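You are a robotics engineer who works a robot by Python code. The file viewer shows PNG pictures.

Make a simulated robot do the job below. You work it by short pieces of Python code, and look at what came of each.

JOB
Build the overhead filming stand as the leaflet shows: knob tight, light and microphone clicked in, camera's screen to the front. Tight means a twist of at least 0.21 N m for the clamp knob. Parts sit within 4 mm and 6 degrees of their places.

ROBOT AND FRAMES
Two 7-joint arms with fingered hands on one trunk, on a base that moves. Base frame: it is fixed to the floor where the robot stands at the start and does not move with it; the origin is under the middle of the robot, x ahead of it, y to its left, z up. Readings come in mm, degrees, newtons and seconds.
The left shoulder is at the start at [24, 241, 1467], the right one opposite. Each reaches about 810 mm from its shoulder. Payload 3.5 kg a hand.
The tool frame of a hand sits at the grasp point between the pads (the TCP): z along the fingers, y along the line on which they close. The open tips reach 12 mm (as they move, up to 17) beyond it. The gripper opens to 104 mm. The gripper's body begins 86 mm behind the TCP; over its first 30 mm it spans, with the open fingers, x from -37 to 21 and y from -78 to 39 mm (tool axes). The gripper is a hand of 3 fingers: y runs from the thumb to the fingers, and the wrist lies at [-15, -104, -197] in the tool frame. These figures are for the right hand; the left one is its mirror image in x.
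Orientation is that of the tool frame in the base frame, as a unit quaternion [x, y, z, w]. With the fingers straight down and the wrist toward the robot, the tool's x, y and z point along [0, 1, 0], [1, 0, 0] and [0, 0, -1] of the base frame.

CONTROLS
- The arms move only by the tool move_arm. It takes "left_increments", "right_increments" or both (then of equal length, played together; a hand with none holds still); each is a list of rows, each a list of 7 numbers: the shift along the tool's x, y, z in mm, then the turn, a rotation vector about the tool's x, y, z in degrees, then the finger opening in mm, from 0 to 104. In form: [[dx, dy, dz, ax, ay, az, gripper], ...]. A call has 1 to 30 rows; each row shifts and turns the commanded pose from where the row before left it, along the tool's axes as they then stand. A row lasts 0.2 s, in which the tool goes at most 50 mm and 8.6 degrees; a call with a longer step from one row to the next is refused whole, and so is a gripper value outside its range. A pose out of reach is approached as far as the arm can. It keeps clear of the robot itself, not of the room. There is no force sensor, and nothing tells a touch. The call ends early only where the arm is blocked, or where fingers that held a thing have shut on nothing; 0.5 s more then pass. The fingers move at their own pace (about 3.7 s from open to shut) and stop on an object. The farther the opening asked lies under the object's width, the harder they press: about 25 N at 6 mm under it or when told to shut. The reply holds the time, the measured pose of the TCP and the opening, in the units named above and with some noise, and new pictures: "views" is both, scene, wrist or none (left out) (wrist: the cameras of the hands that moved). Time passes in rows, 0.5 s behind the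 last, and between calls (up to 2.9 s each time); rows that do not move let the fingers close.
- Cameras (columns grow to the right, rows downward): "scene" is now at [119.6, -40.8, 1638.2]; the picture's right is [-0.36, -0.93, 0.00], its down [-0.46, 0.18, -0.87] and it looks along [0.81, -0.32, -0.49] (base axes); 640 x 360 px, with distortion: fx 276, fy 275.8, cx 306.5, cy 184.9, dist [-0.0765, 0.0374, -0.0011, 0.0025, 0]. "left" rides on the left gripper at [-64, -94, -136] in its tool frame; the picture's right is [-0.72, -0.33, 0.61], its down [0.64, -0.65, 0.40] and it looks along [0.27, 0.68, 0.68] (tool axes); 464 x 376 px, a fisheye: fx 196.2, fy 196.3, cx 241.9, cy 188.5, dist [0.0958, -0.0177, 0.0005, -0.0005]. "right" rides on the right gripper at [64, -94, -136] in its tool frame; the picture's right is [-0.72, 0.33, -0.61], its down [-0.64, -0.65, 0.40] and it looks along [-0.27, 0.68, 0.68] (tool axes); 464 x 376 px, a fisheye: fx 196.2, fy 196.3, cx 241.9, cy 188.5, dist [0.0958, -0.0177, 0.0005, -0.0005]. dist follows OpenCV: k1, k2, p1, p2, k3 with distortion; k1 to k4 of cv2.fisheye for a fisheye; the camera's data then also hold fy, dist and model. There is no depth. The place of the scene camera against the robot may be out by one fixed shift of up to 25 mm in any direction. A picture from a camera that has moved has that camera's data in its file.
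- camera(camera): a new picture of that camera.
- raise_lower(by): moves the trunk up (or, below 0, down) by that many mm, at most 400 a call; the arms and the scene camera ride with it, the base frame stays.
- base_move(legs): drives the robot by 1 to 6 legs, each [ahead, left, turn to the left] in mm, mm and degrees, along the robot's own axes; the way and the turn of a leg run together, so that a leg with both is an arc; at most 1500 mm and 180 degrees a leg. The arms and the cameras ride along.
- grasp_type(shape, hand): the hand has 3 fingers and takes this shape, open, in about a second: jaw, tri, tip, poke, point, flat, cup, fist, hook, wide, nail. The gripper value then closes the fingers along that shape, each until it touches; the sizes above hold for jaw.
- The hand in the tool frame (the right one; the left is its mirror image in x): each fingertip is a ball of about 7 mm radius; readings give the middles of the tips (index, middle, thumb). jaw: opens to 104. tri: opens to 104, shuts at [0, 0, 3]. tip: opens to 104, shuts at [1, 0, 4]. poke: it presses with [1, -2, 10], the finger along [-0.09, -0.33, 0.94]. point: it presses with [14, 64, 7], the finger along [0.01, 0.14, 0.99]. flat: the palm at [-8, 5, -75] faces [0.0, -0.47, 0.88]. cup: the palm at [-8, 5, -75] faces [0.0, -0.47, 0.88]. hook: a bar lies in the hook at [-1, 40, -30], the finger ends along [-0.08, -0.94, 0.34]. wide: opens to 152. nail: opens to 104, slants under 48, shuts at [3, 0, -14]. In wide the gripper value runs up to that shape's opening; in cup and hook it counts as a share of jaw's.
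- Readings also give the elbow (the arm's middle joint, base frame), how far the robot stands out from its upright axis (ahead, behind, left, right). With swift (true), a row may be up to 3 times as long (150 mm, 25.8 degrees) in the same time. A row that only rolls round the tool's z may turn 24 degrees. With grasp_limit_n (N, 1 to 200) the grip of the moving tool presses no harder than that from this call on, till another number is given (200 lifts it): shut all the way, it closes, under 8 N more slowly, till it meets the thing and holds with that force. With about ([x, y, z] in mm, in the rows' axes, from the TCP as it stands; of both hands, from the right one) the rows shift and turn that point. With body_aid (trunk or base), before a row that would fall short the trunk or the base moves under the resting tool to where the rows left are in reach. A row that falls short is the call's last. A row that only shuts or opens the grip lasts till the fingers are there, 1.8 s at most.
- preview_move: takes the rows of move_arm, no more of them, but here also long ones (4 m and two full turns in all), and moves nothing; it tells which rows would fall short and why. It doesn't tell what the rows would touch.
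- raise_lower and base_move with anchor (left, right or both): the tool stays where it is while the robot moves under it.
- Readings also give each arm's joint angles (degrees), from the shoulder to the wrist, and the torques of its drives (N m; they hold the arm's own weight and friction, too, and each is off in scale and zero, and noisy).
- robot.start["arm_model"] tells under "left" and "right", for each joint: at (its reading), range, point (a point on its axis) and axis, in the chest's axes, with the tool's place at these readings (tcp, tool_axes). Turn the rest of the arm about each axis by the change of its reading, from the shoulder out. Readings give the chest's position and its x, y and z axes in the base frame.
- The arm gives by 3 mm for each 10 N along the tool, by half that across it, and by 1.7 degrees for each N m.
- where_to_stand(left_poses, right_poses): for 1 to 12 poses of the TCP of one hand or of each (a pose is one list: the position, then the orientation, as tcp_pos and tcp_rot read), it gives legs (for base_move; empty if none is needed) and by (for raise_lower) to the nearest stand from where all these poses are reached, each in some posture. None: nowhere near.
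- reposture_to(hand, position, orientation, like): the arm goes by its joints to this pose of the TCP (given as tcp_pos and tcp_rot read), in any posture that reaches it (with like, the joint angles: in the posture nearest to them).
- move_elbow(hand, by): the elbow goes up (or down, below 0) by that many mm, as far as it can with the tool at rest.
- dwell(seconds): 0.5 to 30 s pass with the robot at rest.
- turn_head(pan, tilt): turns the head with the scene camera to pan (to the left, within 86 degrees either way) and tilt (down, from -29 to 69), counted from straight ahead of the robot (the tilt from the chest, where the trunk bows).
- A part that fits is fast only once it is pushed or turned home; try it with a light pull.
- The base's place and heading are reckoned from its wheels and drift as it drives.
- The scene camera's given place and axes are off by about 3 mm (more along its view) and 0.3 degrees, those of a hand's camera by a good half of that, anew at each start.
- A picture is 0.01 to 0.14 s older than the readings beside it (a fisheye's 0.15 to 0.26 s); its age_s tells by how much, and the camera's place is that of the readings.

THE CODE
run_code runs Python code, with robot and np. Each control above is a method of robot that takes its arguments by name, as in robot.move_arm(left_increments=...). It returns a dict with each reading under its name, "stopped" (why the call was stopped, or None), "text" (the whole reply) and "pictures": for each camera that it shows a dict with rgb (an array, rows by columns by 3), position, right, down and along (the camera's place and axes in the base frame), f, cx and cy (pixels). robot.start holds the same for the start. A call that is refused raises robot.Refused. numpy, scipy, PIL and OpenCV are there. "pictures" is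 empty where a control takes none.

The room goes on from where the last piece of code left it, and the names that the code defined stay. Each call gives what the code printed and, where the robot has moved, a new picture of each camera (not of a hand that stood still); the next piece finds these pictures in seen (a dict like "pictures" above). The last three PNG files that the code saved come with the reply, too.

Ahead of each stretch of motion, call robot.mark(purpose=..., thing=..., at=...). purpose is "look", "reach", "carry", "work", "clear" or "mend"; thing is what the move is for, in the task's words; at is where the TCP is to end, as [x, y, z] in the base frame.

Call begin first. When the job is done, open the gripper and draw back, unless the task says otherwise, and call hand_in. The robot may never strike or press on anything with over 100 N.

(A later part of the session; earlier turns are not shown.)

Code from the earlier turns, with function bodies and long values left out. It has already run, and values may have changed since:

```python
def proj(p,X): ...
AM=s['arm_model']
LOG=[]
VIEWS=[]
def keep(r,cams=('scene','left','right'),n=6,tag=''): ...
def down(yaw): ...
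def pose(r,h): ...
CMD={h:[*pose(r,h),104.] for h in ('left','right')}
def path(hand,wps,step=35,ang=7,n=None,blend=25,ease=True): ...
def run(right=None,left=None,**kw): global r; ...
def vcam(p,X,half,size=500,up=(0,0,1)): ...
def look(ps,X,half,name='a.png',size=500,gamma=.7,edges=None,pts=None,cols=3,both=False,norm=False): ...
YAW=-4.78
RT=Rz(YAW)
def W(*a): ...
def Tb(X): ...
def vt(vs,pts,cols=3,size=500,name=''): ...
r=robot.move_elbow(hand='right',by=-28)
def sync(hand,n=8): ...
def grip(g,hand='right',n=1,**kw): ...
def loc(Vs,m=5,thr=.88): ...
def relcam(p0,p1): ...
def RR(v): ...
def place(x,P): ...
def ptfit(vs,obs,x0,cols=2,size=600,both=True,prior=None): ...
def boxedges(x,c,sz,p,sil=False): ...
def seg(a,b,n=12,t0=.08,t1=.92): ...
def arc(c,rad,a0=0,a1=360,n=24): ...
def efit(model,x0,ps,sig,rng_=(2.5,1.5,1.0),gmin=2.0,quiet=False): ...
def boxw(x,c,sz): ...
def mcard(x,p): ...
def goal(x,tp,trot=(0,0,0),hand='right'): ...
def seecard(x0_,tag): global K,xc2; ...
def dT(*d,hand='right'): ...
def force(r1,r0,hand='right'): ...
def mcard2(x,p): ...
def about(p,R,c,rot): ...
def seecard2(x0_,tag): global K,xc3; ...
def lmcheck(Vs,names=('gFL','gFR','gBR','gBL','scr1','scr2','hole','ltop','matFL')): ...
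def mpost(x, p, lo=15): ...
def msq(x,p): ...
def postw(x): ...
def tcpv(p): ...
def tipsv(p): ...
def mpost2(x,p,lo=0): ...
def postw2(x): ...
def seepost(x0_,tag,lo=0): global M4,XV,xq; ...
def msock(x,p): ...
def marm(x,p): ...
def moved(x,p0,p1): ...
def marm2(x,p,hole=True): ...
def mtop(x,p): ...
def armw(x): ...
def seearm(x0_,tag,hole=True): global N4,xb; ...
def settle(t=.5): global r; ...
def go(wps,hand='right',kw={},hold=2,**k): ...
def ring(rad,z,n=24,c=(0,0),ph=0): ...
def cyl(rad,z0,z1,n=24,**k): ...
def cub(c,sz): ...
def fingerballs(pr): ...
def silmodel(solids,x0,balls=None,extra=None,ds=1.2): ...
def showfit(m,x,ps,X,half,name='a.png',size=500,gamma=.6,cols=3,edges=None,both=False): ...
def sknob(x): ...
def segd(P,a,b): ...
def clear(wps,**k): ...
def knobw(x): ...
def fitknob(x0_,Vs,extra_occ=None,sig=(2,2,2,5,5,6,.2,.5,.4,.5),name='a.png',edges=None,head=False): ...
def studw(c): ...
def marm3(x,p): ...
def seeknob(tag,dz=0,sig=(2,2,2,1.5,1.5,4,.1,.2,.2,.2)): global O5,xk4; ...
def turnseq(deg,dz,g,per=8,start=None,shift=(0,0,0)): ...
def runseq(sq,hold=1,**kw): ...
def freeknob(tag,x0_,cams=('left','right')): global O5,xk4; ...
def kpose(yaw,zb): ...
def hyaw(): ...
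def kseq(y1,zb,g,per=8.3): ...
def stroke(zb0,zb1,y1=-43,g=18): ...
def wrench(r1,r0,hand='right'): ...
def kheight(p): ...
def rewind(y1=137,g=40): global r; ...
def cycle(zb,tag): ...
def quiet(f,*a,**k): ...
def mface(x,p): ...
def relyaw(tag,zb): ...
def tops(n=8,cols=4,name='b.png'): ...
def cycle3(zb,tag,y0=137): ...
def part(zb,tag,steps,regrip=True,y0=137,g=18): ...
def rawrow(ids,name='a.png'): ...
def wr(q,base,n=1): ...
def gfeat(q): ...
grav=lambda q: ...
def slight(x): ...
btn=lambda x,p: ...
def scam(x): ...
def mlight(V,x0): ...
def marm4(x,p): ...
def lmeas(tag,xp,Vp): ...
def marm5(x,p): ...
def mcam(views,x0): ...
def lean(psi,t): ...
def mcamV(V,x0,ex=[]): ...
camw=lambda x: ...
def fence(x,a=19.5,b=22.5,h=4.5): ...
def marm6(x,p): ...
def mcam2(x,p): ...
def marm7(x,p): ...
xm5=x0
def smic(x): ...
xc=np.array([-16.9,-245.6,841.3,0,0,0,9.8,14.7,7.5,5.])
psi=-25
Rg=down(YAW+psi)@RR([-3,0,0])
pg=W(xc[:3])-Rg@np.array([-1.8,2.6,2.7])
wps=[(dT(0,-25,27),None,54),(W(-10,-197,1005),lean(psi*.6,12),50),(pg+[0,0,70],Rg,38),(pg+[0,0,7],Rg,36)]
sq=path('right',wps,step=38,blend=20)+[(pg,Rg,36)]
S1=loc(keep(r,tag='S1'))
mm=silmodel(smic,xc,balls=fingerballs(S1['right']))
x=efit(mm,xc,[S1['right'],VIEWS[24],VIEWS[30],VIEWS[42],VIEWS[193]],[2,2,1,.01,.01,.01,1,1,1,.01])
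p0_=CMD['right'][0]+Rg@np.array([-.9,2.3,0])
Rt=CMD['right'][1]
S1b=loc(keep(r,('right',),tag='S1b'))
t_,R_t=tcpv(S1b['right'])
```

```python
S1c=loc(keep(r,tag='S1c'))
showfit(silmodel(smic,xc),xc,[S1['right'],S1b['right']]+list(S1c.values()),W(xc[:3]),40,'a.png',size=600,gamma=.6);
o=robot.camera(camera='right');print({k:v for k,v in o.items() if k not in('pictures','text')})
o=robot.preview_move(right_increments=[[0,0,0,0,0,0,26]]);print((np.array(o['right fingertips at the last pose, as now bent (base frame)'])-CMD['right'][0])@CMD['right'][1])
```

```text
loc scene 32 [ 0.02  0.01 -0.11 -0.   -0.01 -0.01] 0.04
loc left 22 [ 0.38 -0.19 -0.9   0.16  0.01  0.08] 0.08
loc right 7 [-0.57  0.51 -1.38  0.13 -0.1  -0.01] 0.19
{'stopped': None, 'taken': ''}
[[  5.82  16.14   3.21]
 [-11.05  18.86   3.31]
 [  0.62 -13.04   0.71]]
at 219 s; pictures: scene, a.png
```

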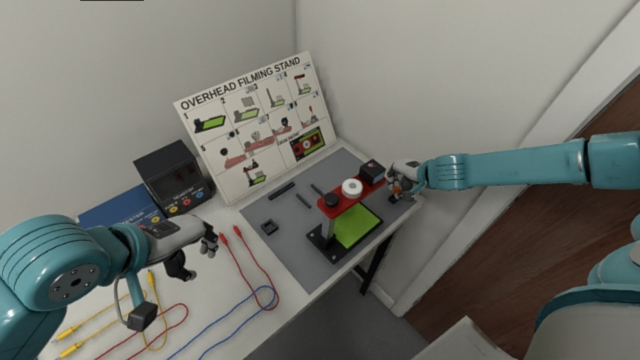

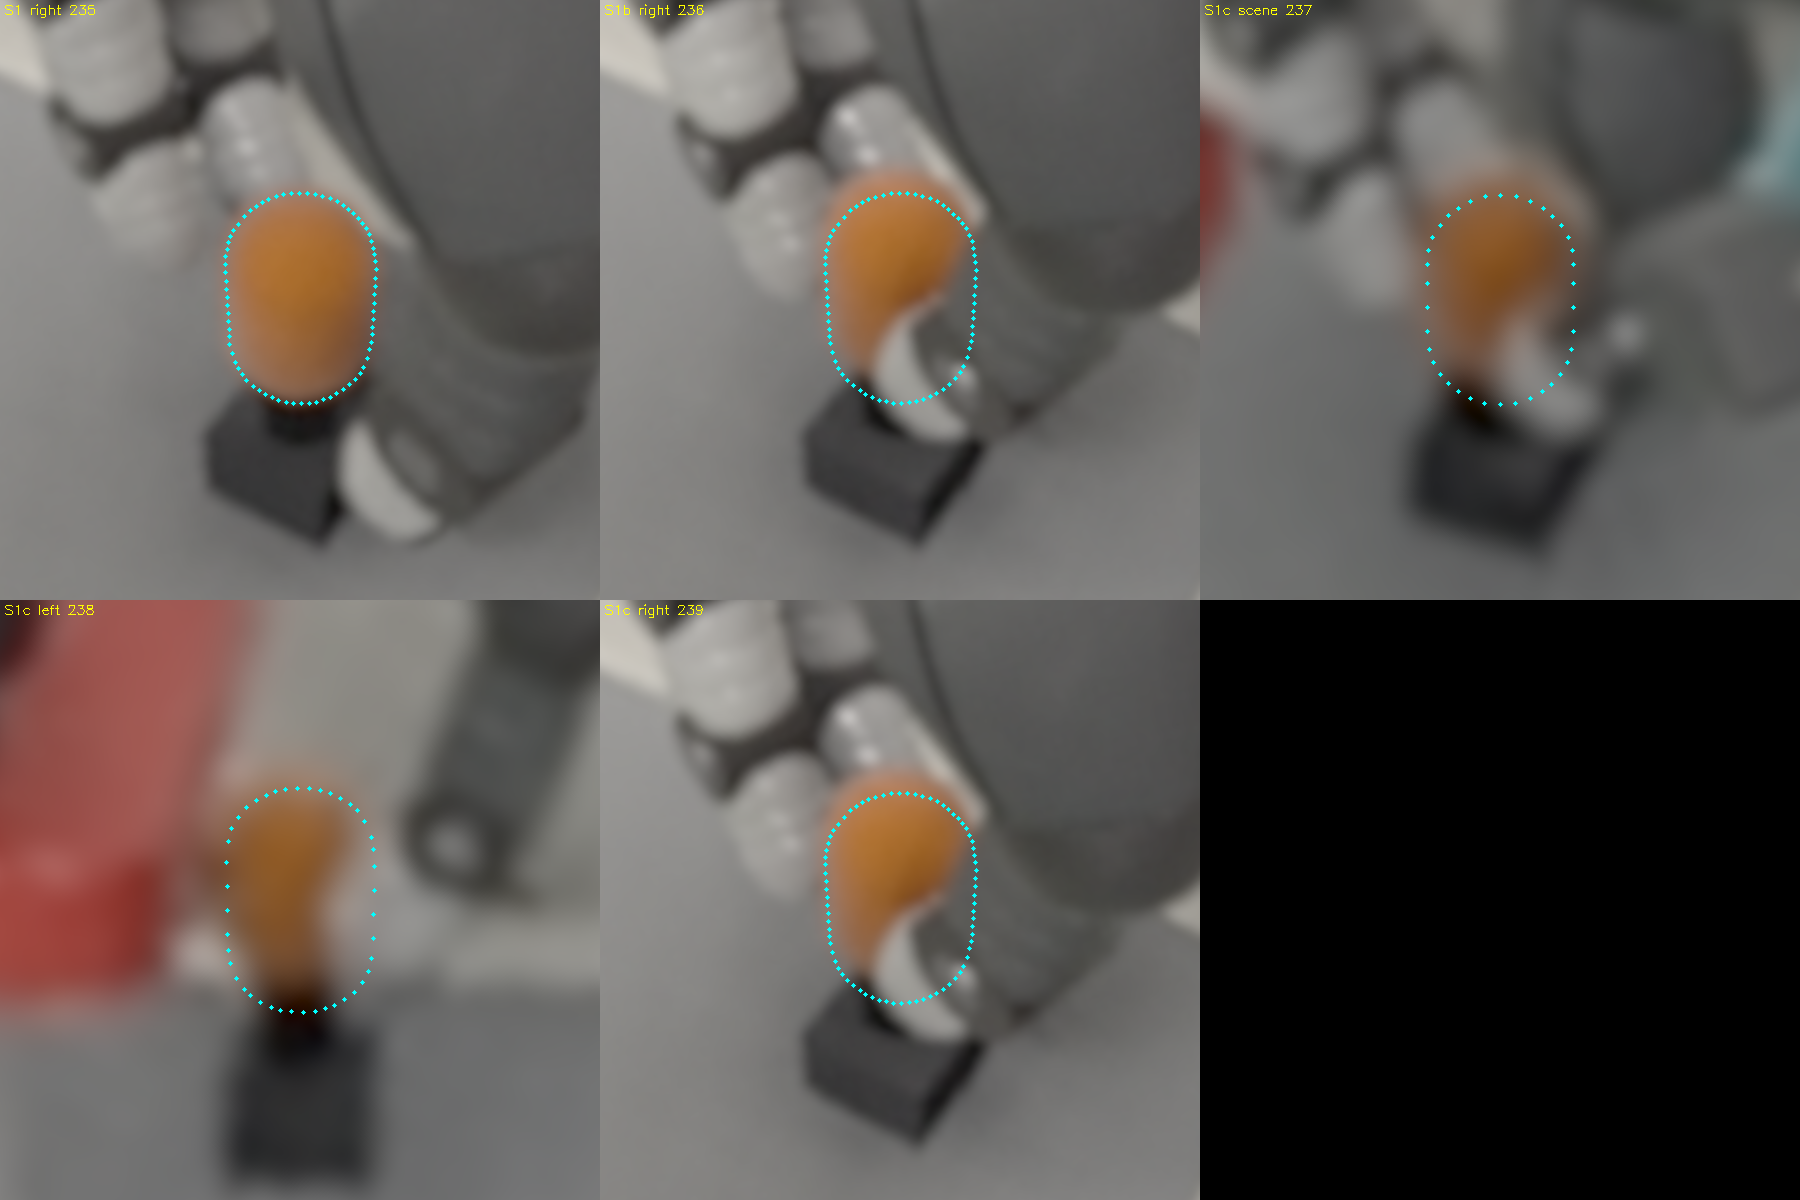

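```python
print(r['left_opening'],r['left_fingertips'])
p0_=CMD['right'][0]+Rg@np.array([0,-1.5,-1]);Rt=CMD['right'][1]
run(right=[(p0_,Rt,26),(p0_,Rt,8),(p0_,Rt,8)])
S2=loc(keep(r,tag='S2'))
t_,R_t=tcpv(S2['right']);print('centre in tool',R_t.T@(W(xc[:3])-t_))
showfit(silmodel(smic,xc),xc,list(S2.values()),W(xc[:3]),40,'a.png',size=600,gamma=.6);
```

```text
29.4 [[-5.2, 21.8, 3.9], [10.1, 21.4, 4.4], [-0.3, -22.5, 2.6]]
t 221.0 stopped None {"right joints allow a turn about the tool's z of": [180.0, -20.0]}
right at [ 683.1 -639.6  844.2] err [-0.53  0.61 -0.09] rot err [ 0.07 -0.02 -0.11] open 15.0 elbow [365.2, -595.6, 1220.3]
  q [34.9, 79.2, -73.1, 96.9, 16.7, -28.2, 82.5] tau [5.3, 8.6, 5.09, 0.09, -0.61, 0.14, -0.19] tips [[5.6, 13.4, 2.4], [-10.6, 14.6, 2.8], [0.3, -12.6, 1.9]] chest [433.2, -66.1, 1287.2]
loc scene 32 [ 0.03  0.02 -0.11 -0.   -0.01 -0.01] 0.04
loc left 24 [ 0.31 -0.13 -0.92  0.16  0.02  0.08] 0.08
loc right 7 [-0.43 -0.03 -1.28  0.18 -0.01  0.14] 0.2
centre in tool [-2.96  3.69  3.75]
at 221 s; pictures: scene, right, a.png
```

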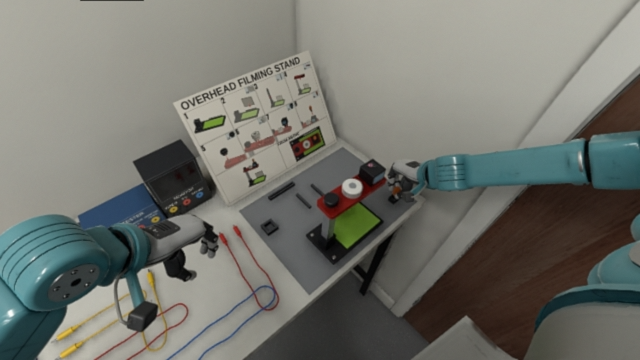

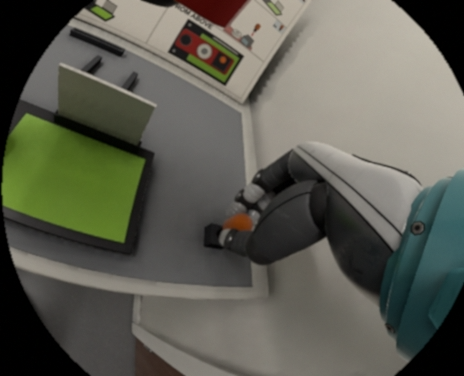

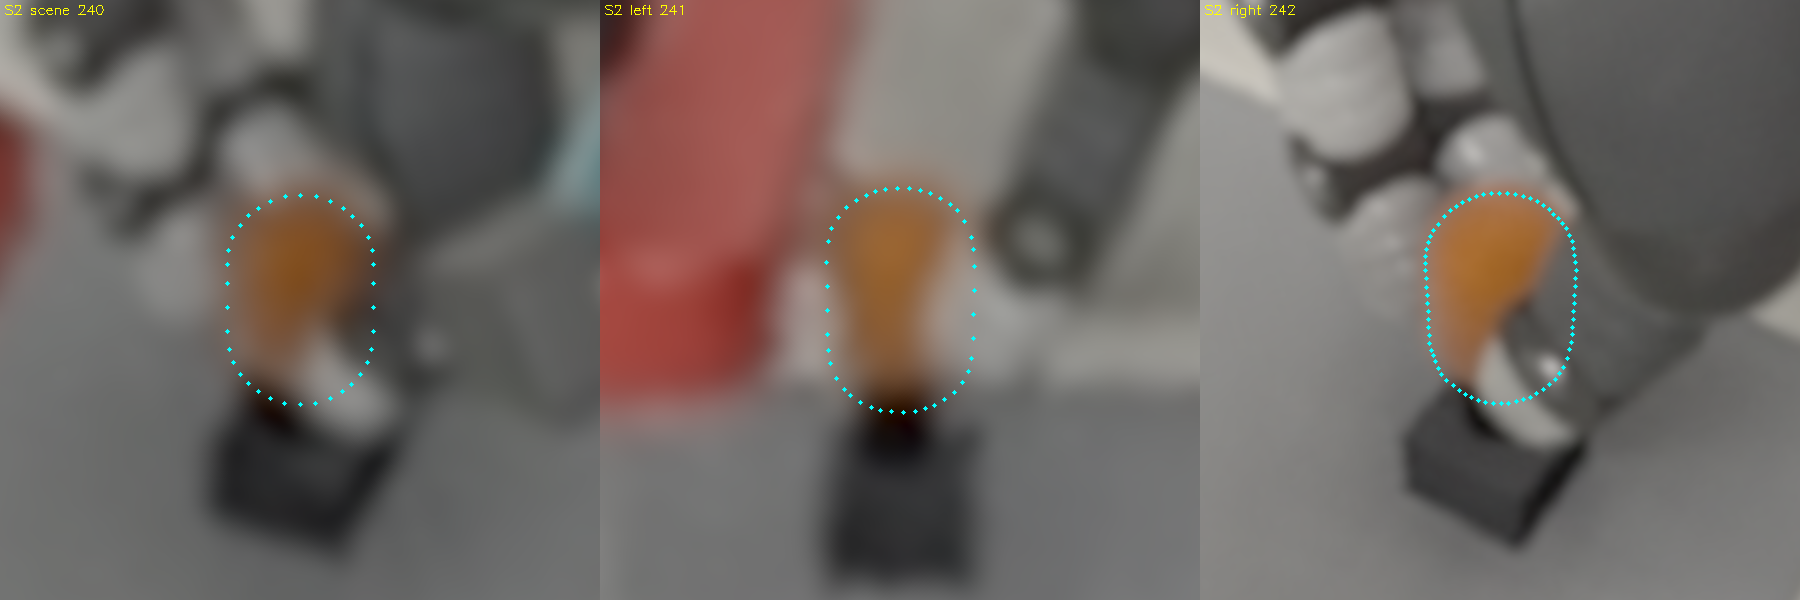

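```python
jack=Tb(place(xm5,[8,0,56.6]));print(jack)
Rg=CMD['right'][1];Rj=RR([0,0,35])@Rg
pj=W(jack+[0,0,39+6])-Rj@np.array([-2.5,3,3.3])
robot.mark(purpose='carry',thing='microphone',at=(pj-[0,0,18]).round(1).tolist())
p0_=dT(0,0,0)
sq0=[(p0_+[0,0,d],Rg,8) for d in (4,11,22)]
sv=list(CMD['right']);CMD['right']=list(sq0[-1])
wps=[(W(-2,-200,Tb(pj)[2]+14),RR([0,0,10])@Rg,8),(pj+[0,0,16],Rj,8),(pj+[0,0,3],Rj,8)]
sq=sq0+path('right',wps,step=36,blend=18,ease=False)+[(pj,Rj,8)]
CMD['right']=sv
clear([sq0[-1]]+wps,step=36)
print(np.array([Tb(p)-[0,0,42] for p,R,g in sq]).round())
runseq(sq,2)
S3=loc(keep(r,tag='S3'))
x0=moved(xc,S2['right'],S3['right']);print(x0[:6])
look(list(S3.values()),W(jack+[0,0,25]),42,'a.png',size=650,gamma=.6,pts=[W(jack),place(x0,[0,0,0]),place(x0,[0,0,-26.5]),place(x0,[0,0,-38])],both=True,cols=2);
```

```text
[   4.97 -122.1  1008.85]
0 [ -18. -243.  861.] [ 36.  82. -73. 100.  20. -29.  80.] e0.0 stand [ 94.  84.  50.  51. 105. 104.] left 349 wall 64
2 [ -14. -230.  928.] [ 42.  89. -70. 110.  34. -34.  68.] e0.0 stand [124. 114.  49.  73.  77.  64.] left 341 wall 71
4 [  -8. -216.  994.] [ 46.  94. -65. 117.  48. -39.  55.] e0.0 stand [171. 161.  67. 126.  62.  56.] left 342 wall 72
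6 [  -3. -202. 1058.] [ 51.  97. -57. 121.  62. -46.  44.] e0.0 stand [224. 214. 113. 185.  70.  66.] left 348 wall 75
8 [  -0. -165. 1072.] [ 52.  96. -55. 123.  70. -46.  31.] e0.0 stand [234. 224. 116. 203.  55.  56.] left 343 wall 74
10 [   1. -123. 1073.] [ 52.  94. -54. 125.  77. -45.  18.] e0.0 stand [231. 221. 115. 210.  50.  53.] left 316 wall 72
11 [   1. -120. 1060.] [ 51.  93. -56. 124.  76. -43.  18.] e0.0 stand [219. 209. 102. 199.  38.  41.] left 311 wall 72
[[ -18. -243.  806.]
 [ -18. -243.  813.]
 [ -18. -243.  824.]
 [ -16. -236.  859.]
 [ -13. -229.  893.]
 [ -10. -221.  927.]
 [  -7. -214.  961.]
 [  -5. -207.  996.]
 [  -2. -198. 1025.]
 [  -1. -178. 1030.]
 [  -0. -156. 1030.]
 [   1. -134. 1031.]
 [   1. -120. 1018.]
 [   1. -120. 1015.]]
t 224.3 stopped None {"right joints allow a turn about the tool's z of": [140.0, -190.0]}
right at [ 713.1 -518.6 1058.5] err [-0.6   0.79  1.5 ] rot err [-0.17  0.05 -0.08] open 15.1 elbow [330.2, -600.0, 1293.2]
  q [48.4, 93.1, -53.4, 124.5, 74.9, -42.6, 18.3] tau [4.36, 6.88, 6.14, -0.2, -0.19, 0.69, -0.19] tips [[5.6, 13.4, 2.4], [-12.2, 14.2, 2.5], [0.3, -12.6, 1.9]] chest [433.2, -66.1, 1287.2]
  T [   0.76 -119.45 1058.5 ] errT [-0.66  0.74  1.5 ]
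loc scene 32 [ 0.01  0.02 -0.14 -0.   -0.   -0.  ] 0.04
loc left 24 [ 0.35 -0.08 -0.9   0.15  0.02  0.09] 0.09
loc right 21 [ 0.35  0.16  0.21 -0.07  0.1   0.03] 0.08
[   4.12 -122.33 1056.44   -0.52    0.13   34.9 ]
at 224 s; pictures: scene, right, a.png
```

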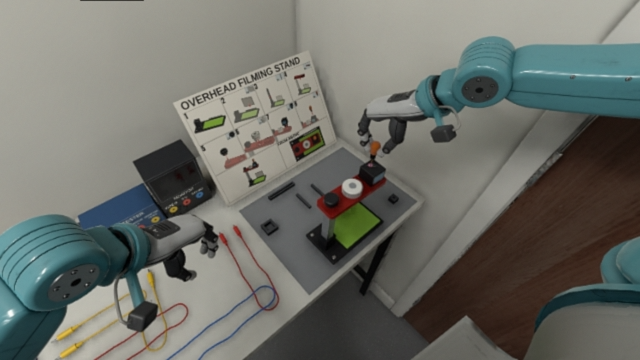

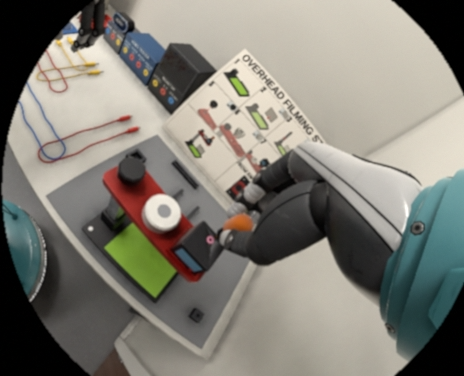

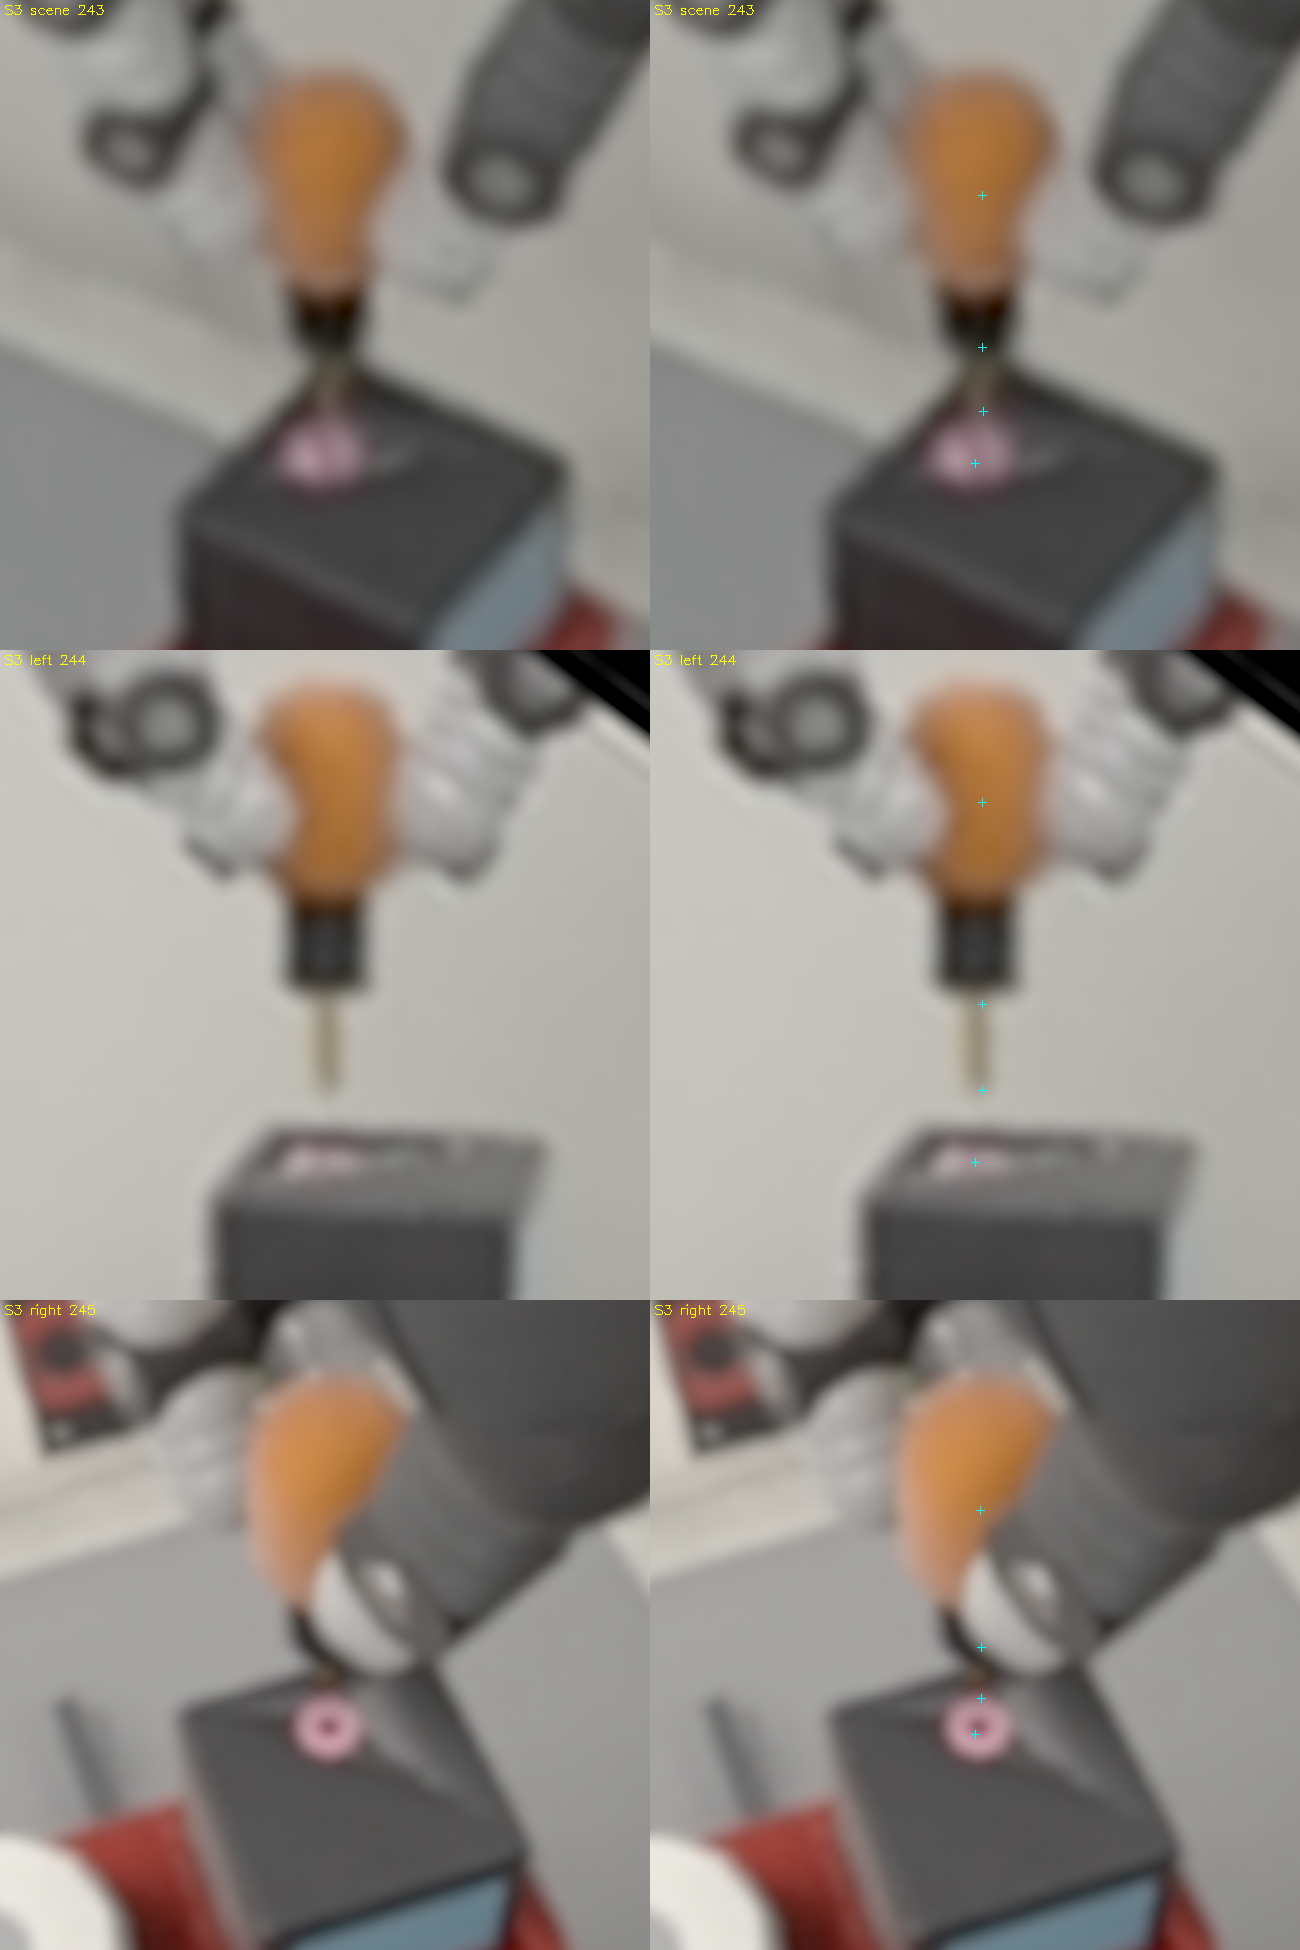

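```python
vs=look(list(S3.values()),W(jack+[0,0,12]),22,'a.png',size=660,gamma=.6)
# profiles across the stem, plug and jack
def prof(v,X,ch,half=7,rows_=6):
    u=proj(v,X);s_=660/44;a=v['rgb'][int(u[1])-rows_:int(u[1])+rows_].mean(0)@np.array(ch,float)
    xs=np.arange(int(u[0]-half*s_),int(u[0]+half*s_));return xs,a[xs]
for v,n in zip(vs,S3):
    for nm,z,ch,hf in(('stem',26,[-1,-1,-1],9),('plug',15,[.3,.3,-1],5),('plug',11,[.3,.3,-1],5),('jack',.5,[1,-1,0],8)):
        xs,a=prof(v,W(jack+[0,0,z]),ch,hf);a=a-(a.max()+max(a[0],a[-1]))/2;k=np.where(a>0)[0]
        if len(k):print(n,nm,z,'mid %.1f width %.1f mm'%((xs[k[0]]+xs[k[-1]])/2,(k[-1]-k[0])/15))
```

```text
scene stem 26 mid 334.0 width 10.1 mm
scene plug 15 mid 382.5 width 1.8 mm
scene plug 11 mid 333.5 width 6.6 mm
scene jack 0.5 mid 321.0 width 8.7 mm
left stem 26 mid 331.5 width 10.6 mm
left plug 15 mid 332.0 width 4.1 mm
left plug 11 mid 333.5 width 4.1 mm
left jack 0.5 mid 318.0 width 8.0 mm
right stem 26 mid 280.5 width 1.9 mm
right plug 15 mid 347.0 width 4.4 mm
right plug 11 mid 334.5 width 3.9 mm
right jack 0.5 mid 336.5 width 8.6 mm
at 224 s; pictures: a.png
```

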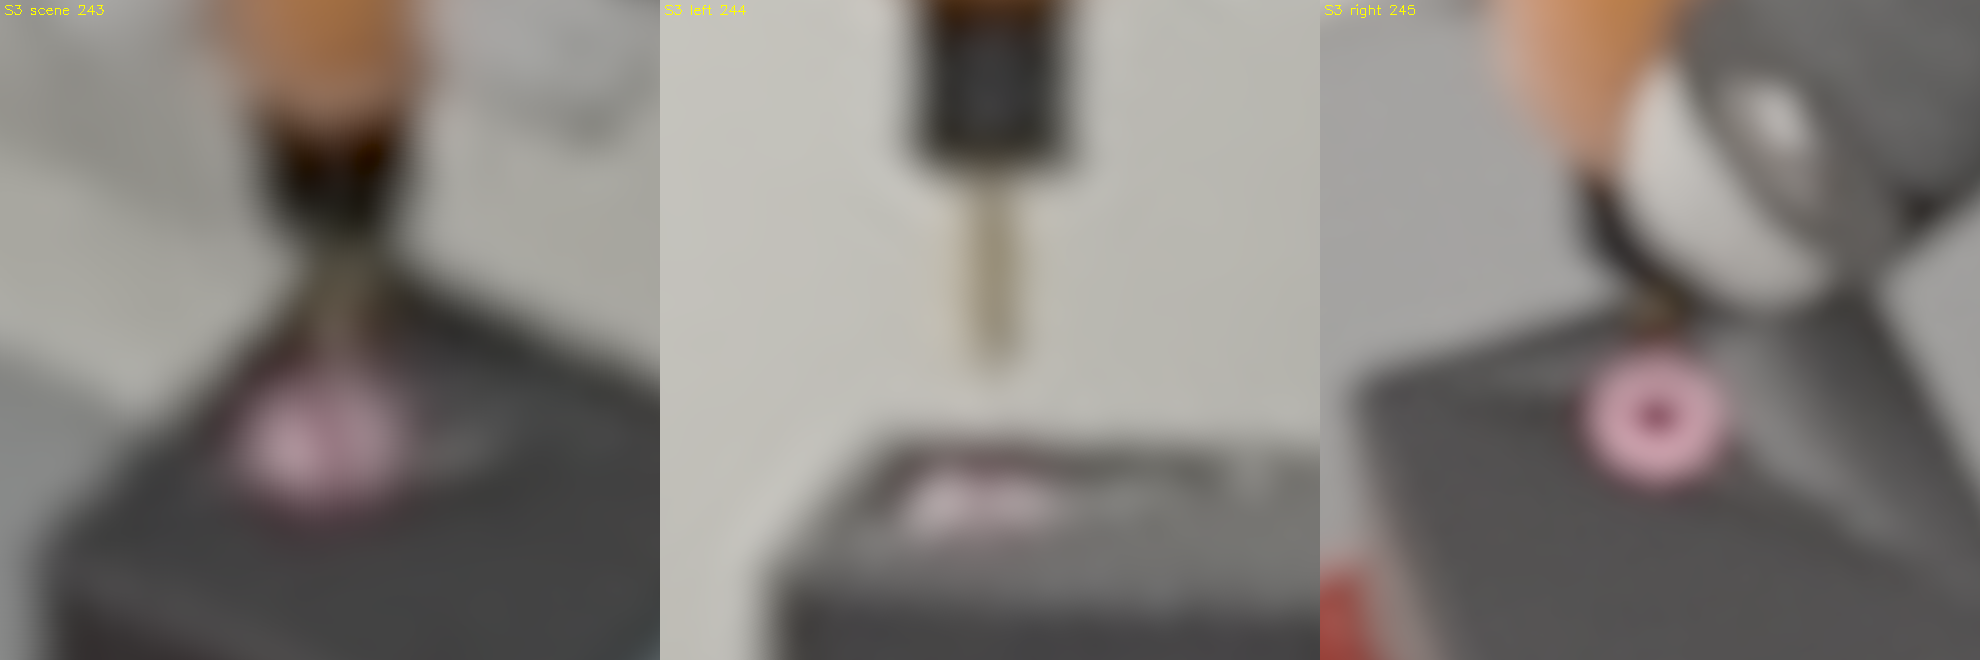

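```python
Xj=vt(vs,[(326,437),(983,497),(1657,416)],size=660,name='jack');Xs=vt(vs,[(334,225),(992,168)],size=660,name='shoulder');Xt=vt(vs,[(335,360),(994,378),(1658,340)],size=660,name='tip')
jack=Tb(Xj)
p0_=dT(.3,0,0);Rt=CMD['right'][1]
runseq([(p0_-[0,0,d],Rt,8) for d in (3,5)],2)
S4=loc(keep(r,tag='S4'))
vs=look(list(S4.values()),W(jack+[0,0,12]),22,'a.png',size=660,gamma=.6)
def mprof(vs,zs):
  for v,n in zip(vs,S3):
    for nm,z,ch,hf in(('stem',zs+4,[-1,-1,-1],9),('plug',zs-5,[.3,.3,-1],5),('jack',0,[1,-1,0],8)):
        xs,a=prof(v,W(jack+[0,0,z]),ch,hf);a=a-(a.max()+max(a[0],a[-1]))/2;k=np.where(a>0)[0]
        if len(k):print(n,nm,z,'mid %.1f width %.1f mm'%((xs[k[0]]+xs[k[-1]])/2,(k[-1]-k[0])/15))
mprof(vs,16)
f_,_=relcam(S3['right'],S4['right']);print('tip now',Tb(f_(Xt)),'jack',jack)
```

```text
jack T [   5.75 -123.04 1009.25] res [4.65 3.89 1.44]
shoulder T [   4.35 -121.04 1031.93] res [6.02 6.  ]
tip T [   5.24 -122.95 1017.61] res [ 4.35  7.55 11.49]
t 225.2 stopped None {"right joints allow a turn about the tool's z of": [140.0, -190.0]}
right at [ 714.3 -520.5 1052. ] err [ 0.3  -1.08  0.  ] rot err [-0.08 -0.03 -0.08] open 15.1 elbow [332.4, -602.9, 1292.6]
  q [47.8, 92.8, -53.9, 124.1, 73.9, -41.8, 18.6] tau [4.92, 6.67, 6.08, 0.05, -0.25, 0.61, -0.17] tips [[5.6, 13.4, 2.4], [-12.2, 14.2, 2.5], [0.3, -12.6, 1.9]] chest [433.2, -66.1, 1287.2]
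  T [   2.11 -121.25 1052.  ] errT [ 0.39 -1.05  0.  ]
loc scene 32 [ 0.02  0.01 -0.14 -0.   -0.   -0.01] 0.04
loc left 24 [ 0.28 -0.14 -0.91  0.16  0.03  0.07] 0.08
loc right 21 [ 0.15  0.23 -0.43 -0.05  0.02  0.03] 0.09
scene stem 20 mid 333.5 width 10.2 mm
scene plug 11 mid 320.0 width 1.7 mm
scene jack 0 mid 323.5 width 8.7 mm
left stem 20 mid 336.5 width 10.6 mm
left plug 11 mid 335.5 width 3.4 mm
left jack 0 mid 335.0 width 8.0 mm
right stem 20 mid 285.5 width 1.9 mm
right plug 11 mid 335.0 width 4.4 mm
right jack 0 mid 328.5 width 8.7 mm
tip now [   6.16 -124.2  1011.81] jack [   5.75 -123.04 1009.25]
at 225 s; pictures: scene, right, a.png
```

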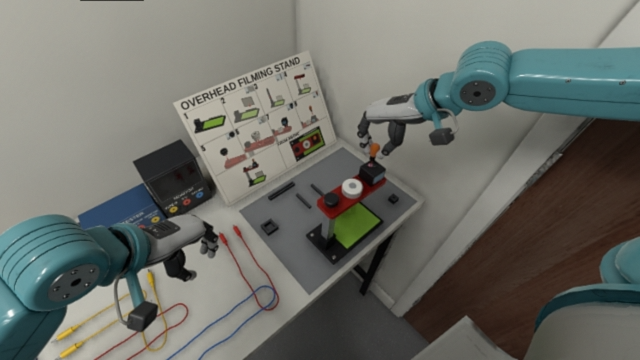

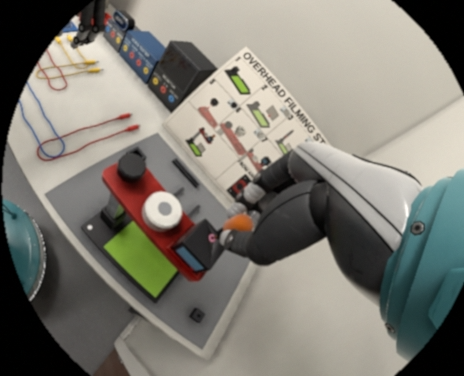

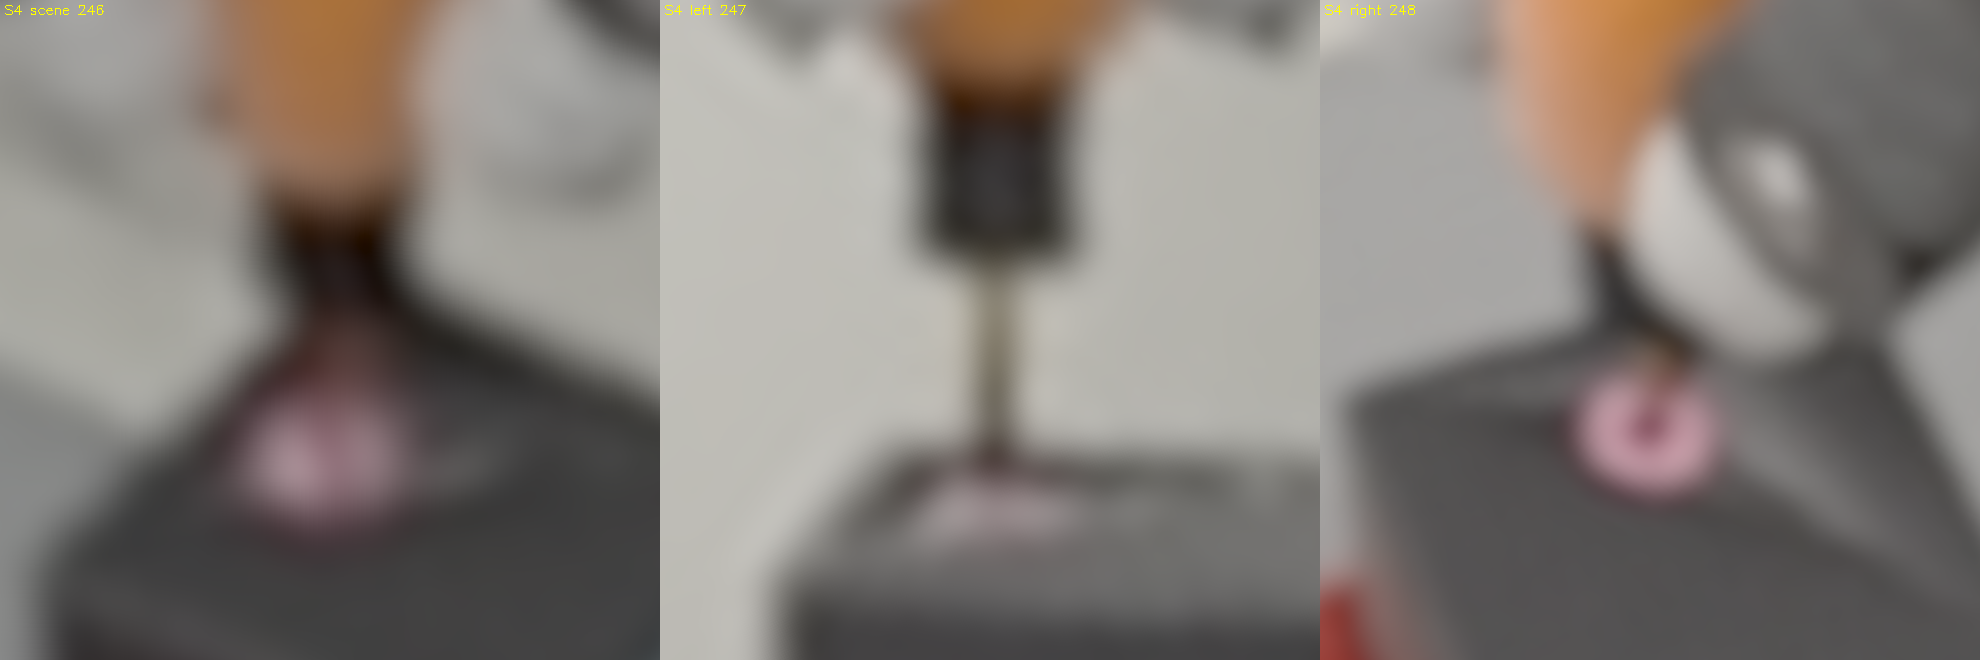

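```python
p0_=dT(-.1,.8,0)
runseq([(p0_-[0,0,1.3],Rt,8)],2)
S5=loc(keep(r,tag='S5'))
vs=look(list(S5.values()),W(jack+[0,0,12]),22,'a.png',size=660,gamma=.6)
mprof(vs,15)
f_,_=relcam(S3['right'],S5['right']);print('tip now',Tb(f_(Xt)),'jack',jack)
```

```text
t 226.1 stopped None {"right joints allow a turn about the tool's z of": [140.0, -190.0]}
right at [ 713.6 -519.1 1050.3] err [-0.36 -0.49 -0.4 ] rot err [-0.08 -0.03 -0.08] open 15.2 elbow [330.7, -599.0, 1290.8]
  q [47.7, 92.7, -54.0, 124.3, 73.4, -41.8, 19.1] tau [4.38, 6.75, 6.22, 0.17, -0.28, 0.67, -0.16] tips [[6.2, 12.9, 3.2], [-12.2, 14.2, 2.5], [-1.6, -11.7, 1.8]] chest [433.2, -66.1, 1287.2]
  T [   1.3  -119.91 1050.3 ] errT [-0.32 -0.52 -0.4 ]
loc scene 32 [ 0.02  0.02 -0.17 -0.   -0.   -0.  ] 0.04
loc left 23 [ 0.32 -0.16 -0.88  0.16  0.02  0.08] 0.08
loc right 20 [-0.02  0.67  0.42 -0.08  0.02 -0.12] 0.11
scene stem 19 mid 325.0 width 10.8 mm
scene plug 10 mid 341.0 width 3.3 mm
scene jack 0 mid 320.5 width 9.0 mm
left stem 19 mid 337.0 width 10.7 mm
left plug 10 mid 334.5 width 3.3 mm
left jack 0 mid 333.5 width 7.9 mm
right stem 19 mid 278.5 width 3.0 mm
right plug 10 mid 331.0 width 4.4 mm
right jack 0 mid 322.0 width 8.7 mm
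tip now [   6.09 -122.44 1011.67] jack [   5.75 -123.04 1009.25]
at 226 s; pictures: scene, a.png
```

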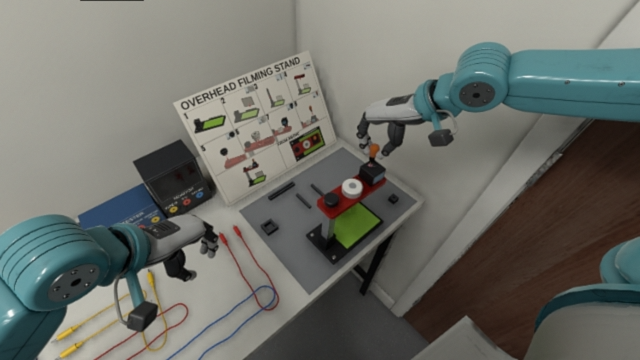

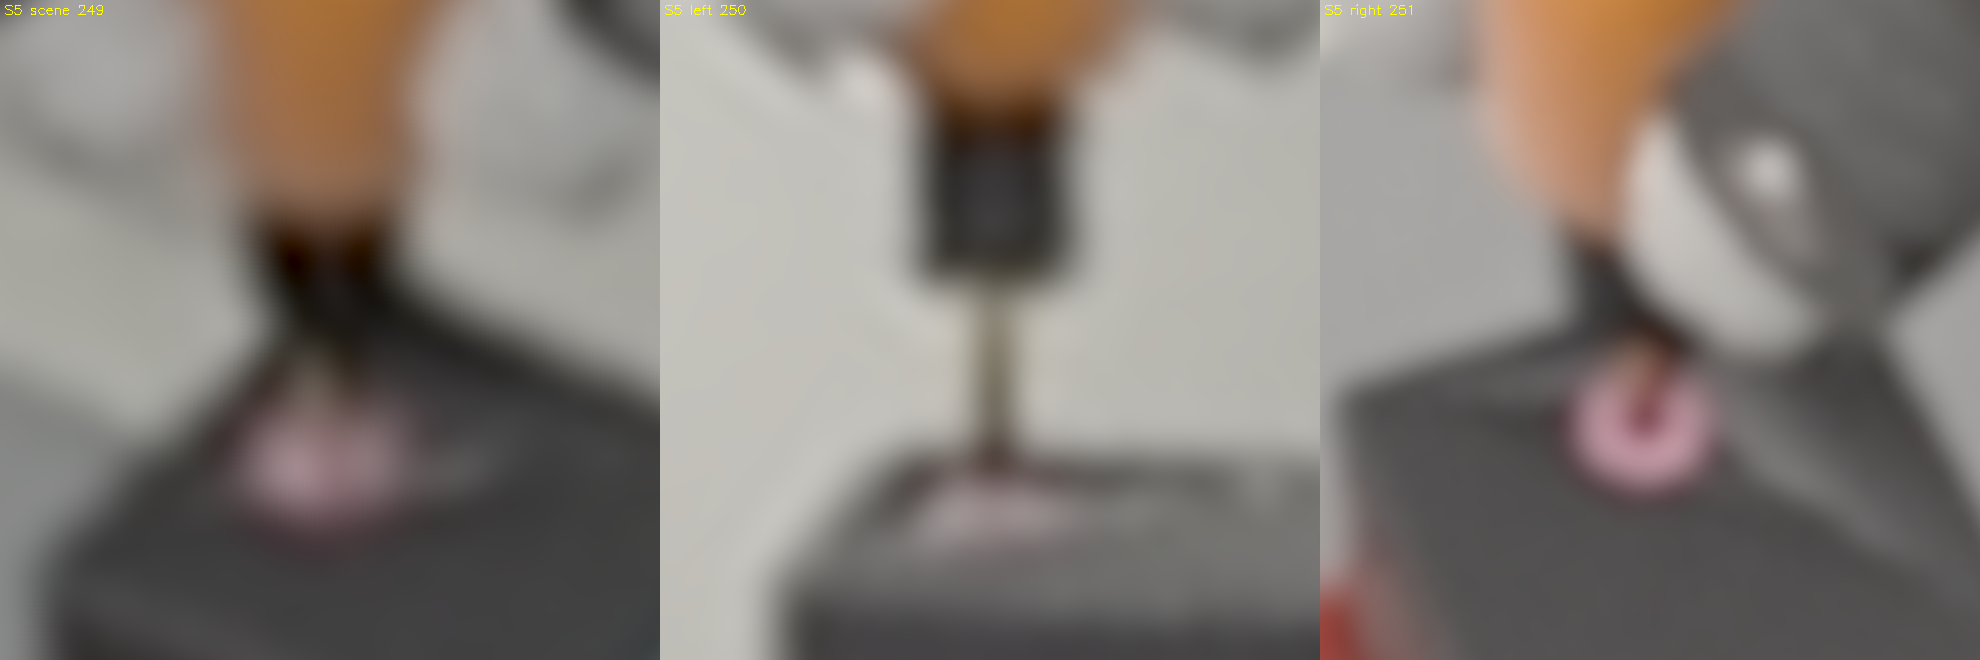

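```python
p0_=dT(0,0,0);rfree=r
runseq([(p0_-[0,0,d],Rt,8) for d in (1.2,2.5,4,5.5)],2)
S6=loc(keep(r,tag='S6'))
vs=look(list(S6.values()),W(jack+[0,0,12]),22,'a.png',size=660,gamma=.6)
f_,_=relcam(S3['right'],S6['right']);print('tip now',Tb(f_(Xt)),'jack',jack,force(r,rfree))
```

```text
t 227.4 stopped None {"right joints allow a turn about the tool's z of": [140.0, -190.0]}
right at [ 714.3 -519.  1045.5] err [ 0.34 -0.39  0.3 ] rot err [-0.08 -0.03 -0.08] open 14.6 elbow [332.1, -600.3, 1289.7]
  q [47.1, 92.4, -54.6, 124.1, 72.3, -41.0, 19.5] tau [4.4, 6.06, 6.09, 0.14, -0.23, 0.55, -0.14] tips [[6.2, 12.9, 3.2], [-10.9, 14.5, 3.0], [-1.6, -11.7, 1.8]] chest [433.2, -66.1, 1287.2]
  T [   1.99 -119.75 1045.5 ] errT [ 0.37 -0.36  0.3 ]
loc scene 32 [ 0.02  0.02 -0.15 -0.   -0.   -0.  ] 0.04
loc left 24 [ 0.29 -0.15 -0.89  0.16  0.02  0.07] 0.09
loc right 20 [ 0.45  0.56  0.1  -0.09  0.15  0.01] 0.1
tip now [   6.04 -122.45 1005.33] jack [   5.75 -123.04 1009.25] [-1.57 -0.53  1.28]
at 227 s; pictures: scene, right, a.png
```

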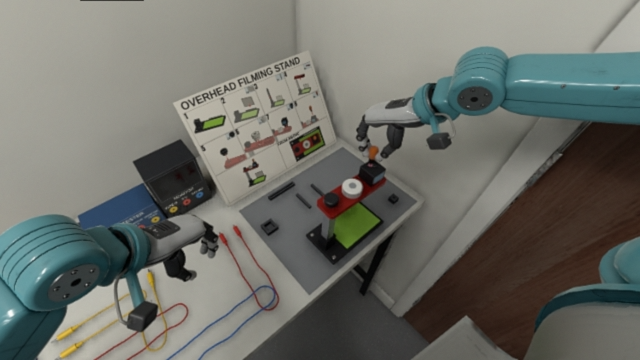

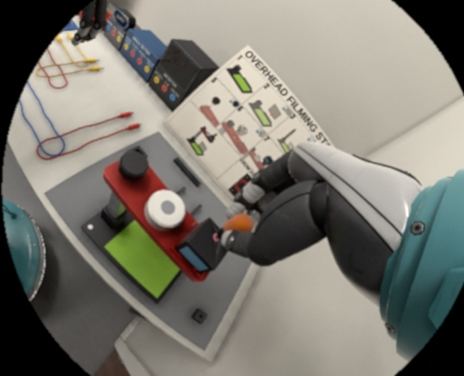

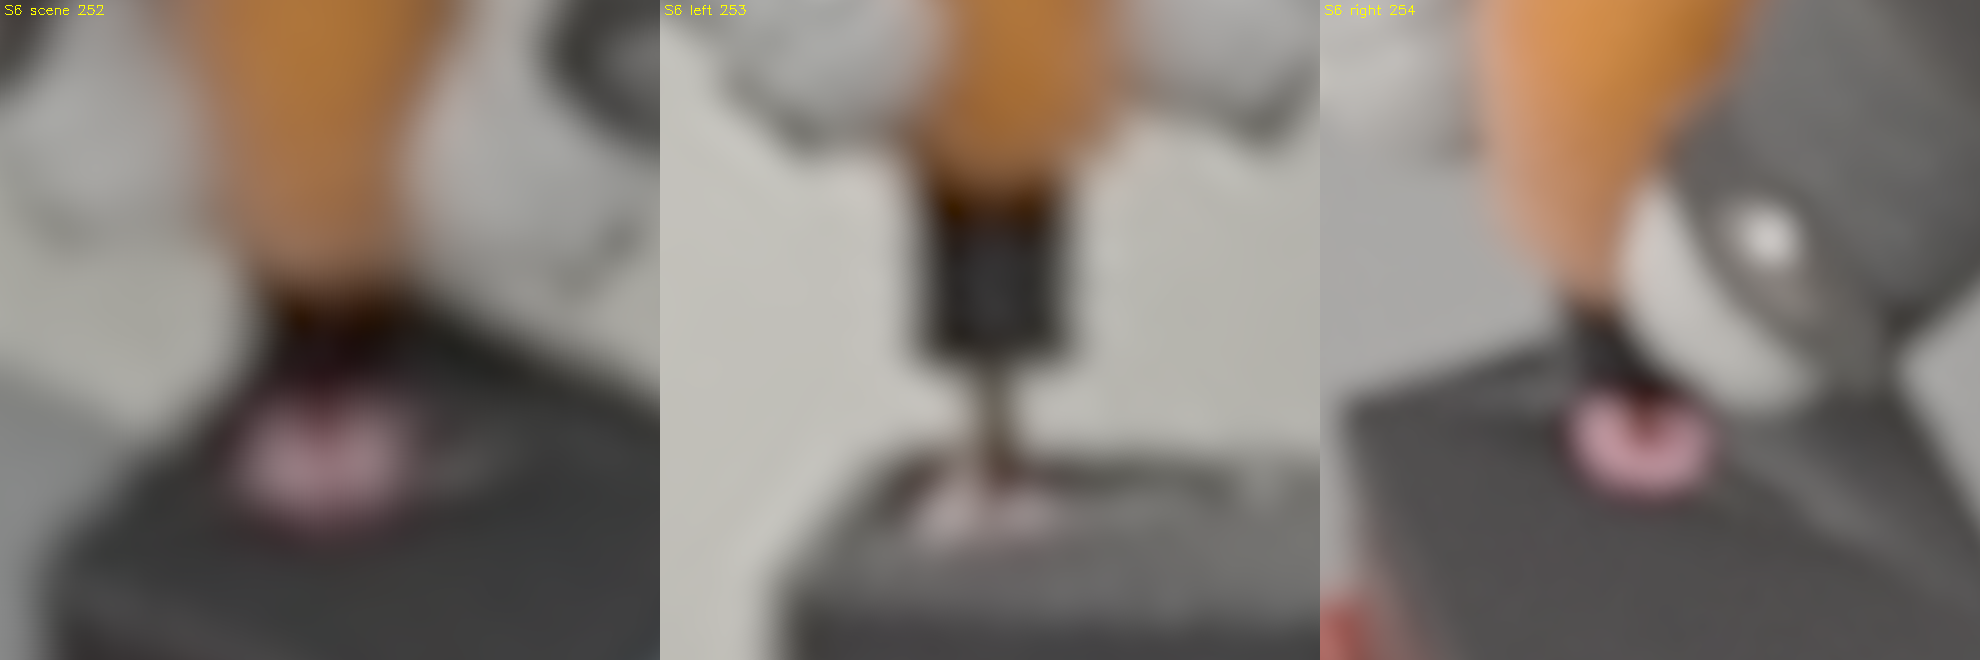

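```python
p0_=dT(0,0,0);rfree=r
robot.mark(purpose='work',thing='microphone',at=(p0_-[0,0,11]).round(1).tolist())
runseq([(p0_-[0,0,d],Rt,8) for d in (2.5,5,7.5,9.5,11)],2)
def mmeas(tag):
    V=loc(keep(r,tag=tag))
    vs=look(list(V.values()),W(jack+[0,0,12]),33,'a.png',size=660,gamma=.6)
    f_,_=relcam(S3['right'],V['right']);print('tip now',Tb(f_(Xt)),'F',force(r,rfree));hts(V);return V
def hts(V):
    v=vcam(V['left'],W(jack+[0,0,20]),45,900);a=v['rgb']
    def edge(sig,y0,y1):
        s_=sig[y0:y1];m=(s_[:8].mean()+s_[-8:].mean())/2;k=np.where((s_[:-1]-m)*(s_[1:]-m)<=0)[0][0];return y0+k+(m-s_[k])/(s_[k+1]-s_[k])
    col=a[:,425:475].mean(1);o=col[:,0]-col[:,2];k=np.argmax(o>o.max()*.5)
    mt=edge(col[:,2],k-45,k+45)
    ct=edge(a[:,600:700].mean((1,2)),570,680);cf=edge(a[:,380:640].mean((1,2)),690,770)
    print(V['left']['tag'],'mic top %.2f cam back edge %.2f cam front edge %.2f  mic-cam %.2f'%(-mt/10,-ct/10,-cf/10,((ct+cf)/2-mt)/10))
for V in (S3,S4,S5,S6):hts(V)
S7=mmeas('S7')
```

```text
t 229.0 stopped None {"right joints allow a turn about the tool's z of": [140.0, -190.0]}
right at [ 714.1 -519.7 1035.7] err [ 0.14 -1.09  1.5 ] rot err [-0.16 -0.11 -0.24] open 14.3 elbow [333.5, -599.7, 1288.7]
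  q [46.1, 92.0, -55.5, 123.6, 70.4, -39.5, 20.3] tau [3.46, 5.98, 4.82, 0.34, 0.04, 0.38, -0.13] tips [[7.5, 11.4, 2.6], [-10.1, 13.6, 3.1], [0.0, -12.0, 2.0]] chest [433.1, -66.1, 1287.2]
  T [   1.84 -120.47 1035.7 ] errT [ 0.23 -1.07  1.5 ]
code132:11: RuntimeWarning: Mean of empty slice.
  s_=sig[y0:y1];m=(s_[:8].mean()+s_[-8:].mean())/2;k=np.where((s_[:-1]-m)*(s_[1:]-m)<=0)[0][0];return y0+k+(m-s_[k])/(s_[k+1]-s_[k])
numpy/_core/_methods.py:144: RuntimeWarning: invalid value encountered in divide
  ret = ret.dtype.type(ret / rcount)
Traceback (most recent call last):
  File "code132", line 16, in <module>
    for V in (S3,S4,S5,S6):hts(V)
                           ~~~^^^
  File "code132", line 13, in hts
    mt=edge(col[:,2],k-45,k+45)
  File "code132", line 11, in edge
    s_=sig[y0:y1];m=(s_[:8].mean()+s_[-8:].mean())/2;k=np.where((s_[:-1]-m)*(s_[1:]-m)<=0)[0][0];return y0+k+(m-s_[k])/(s_[k+1]-s_[k])
                                                       ~~~~~~~~~~~~~~~~~~~~~~~~~~~~~~~~~~~~~~^^^
IndexError: index 0 is out of bounds for axis 0 with size 0
at 229 s; pictures: scene, right
```

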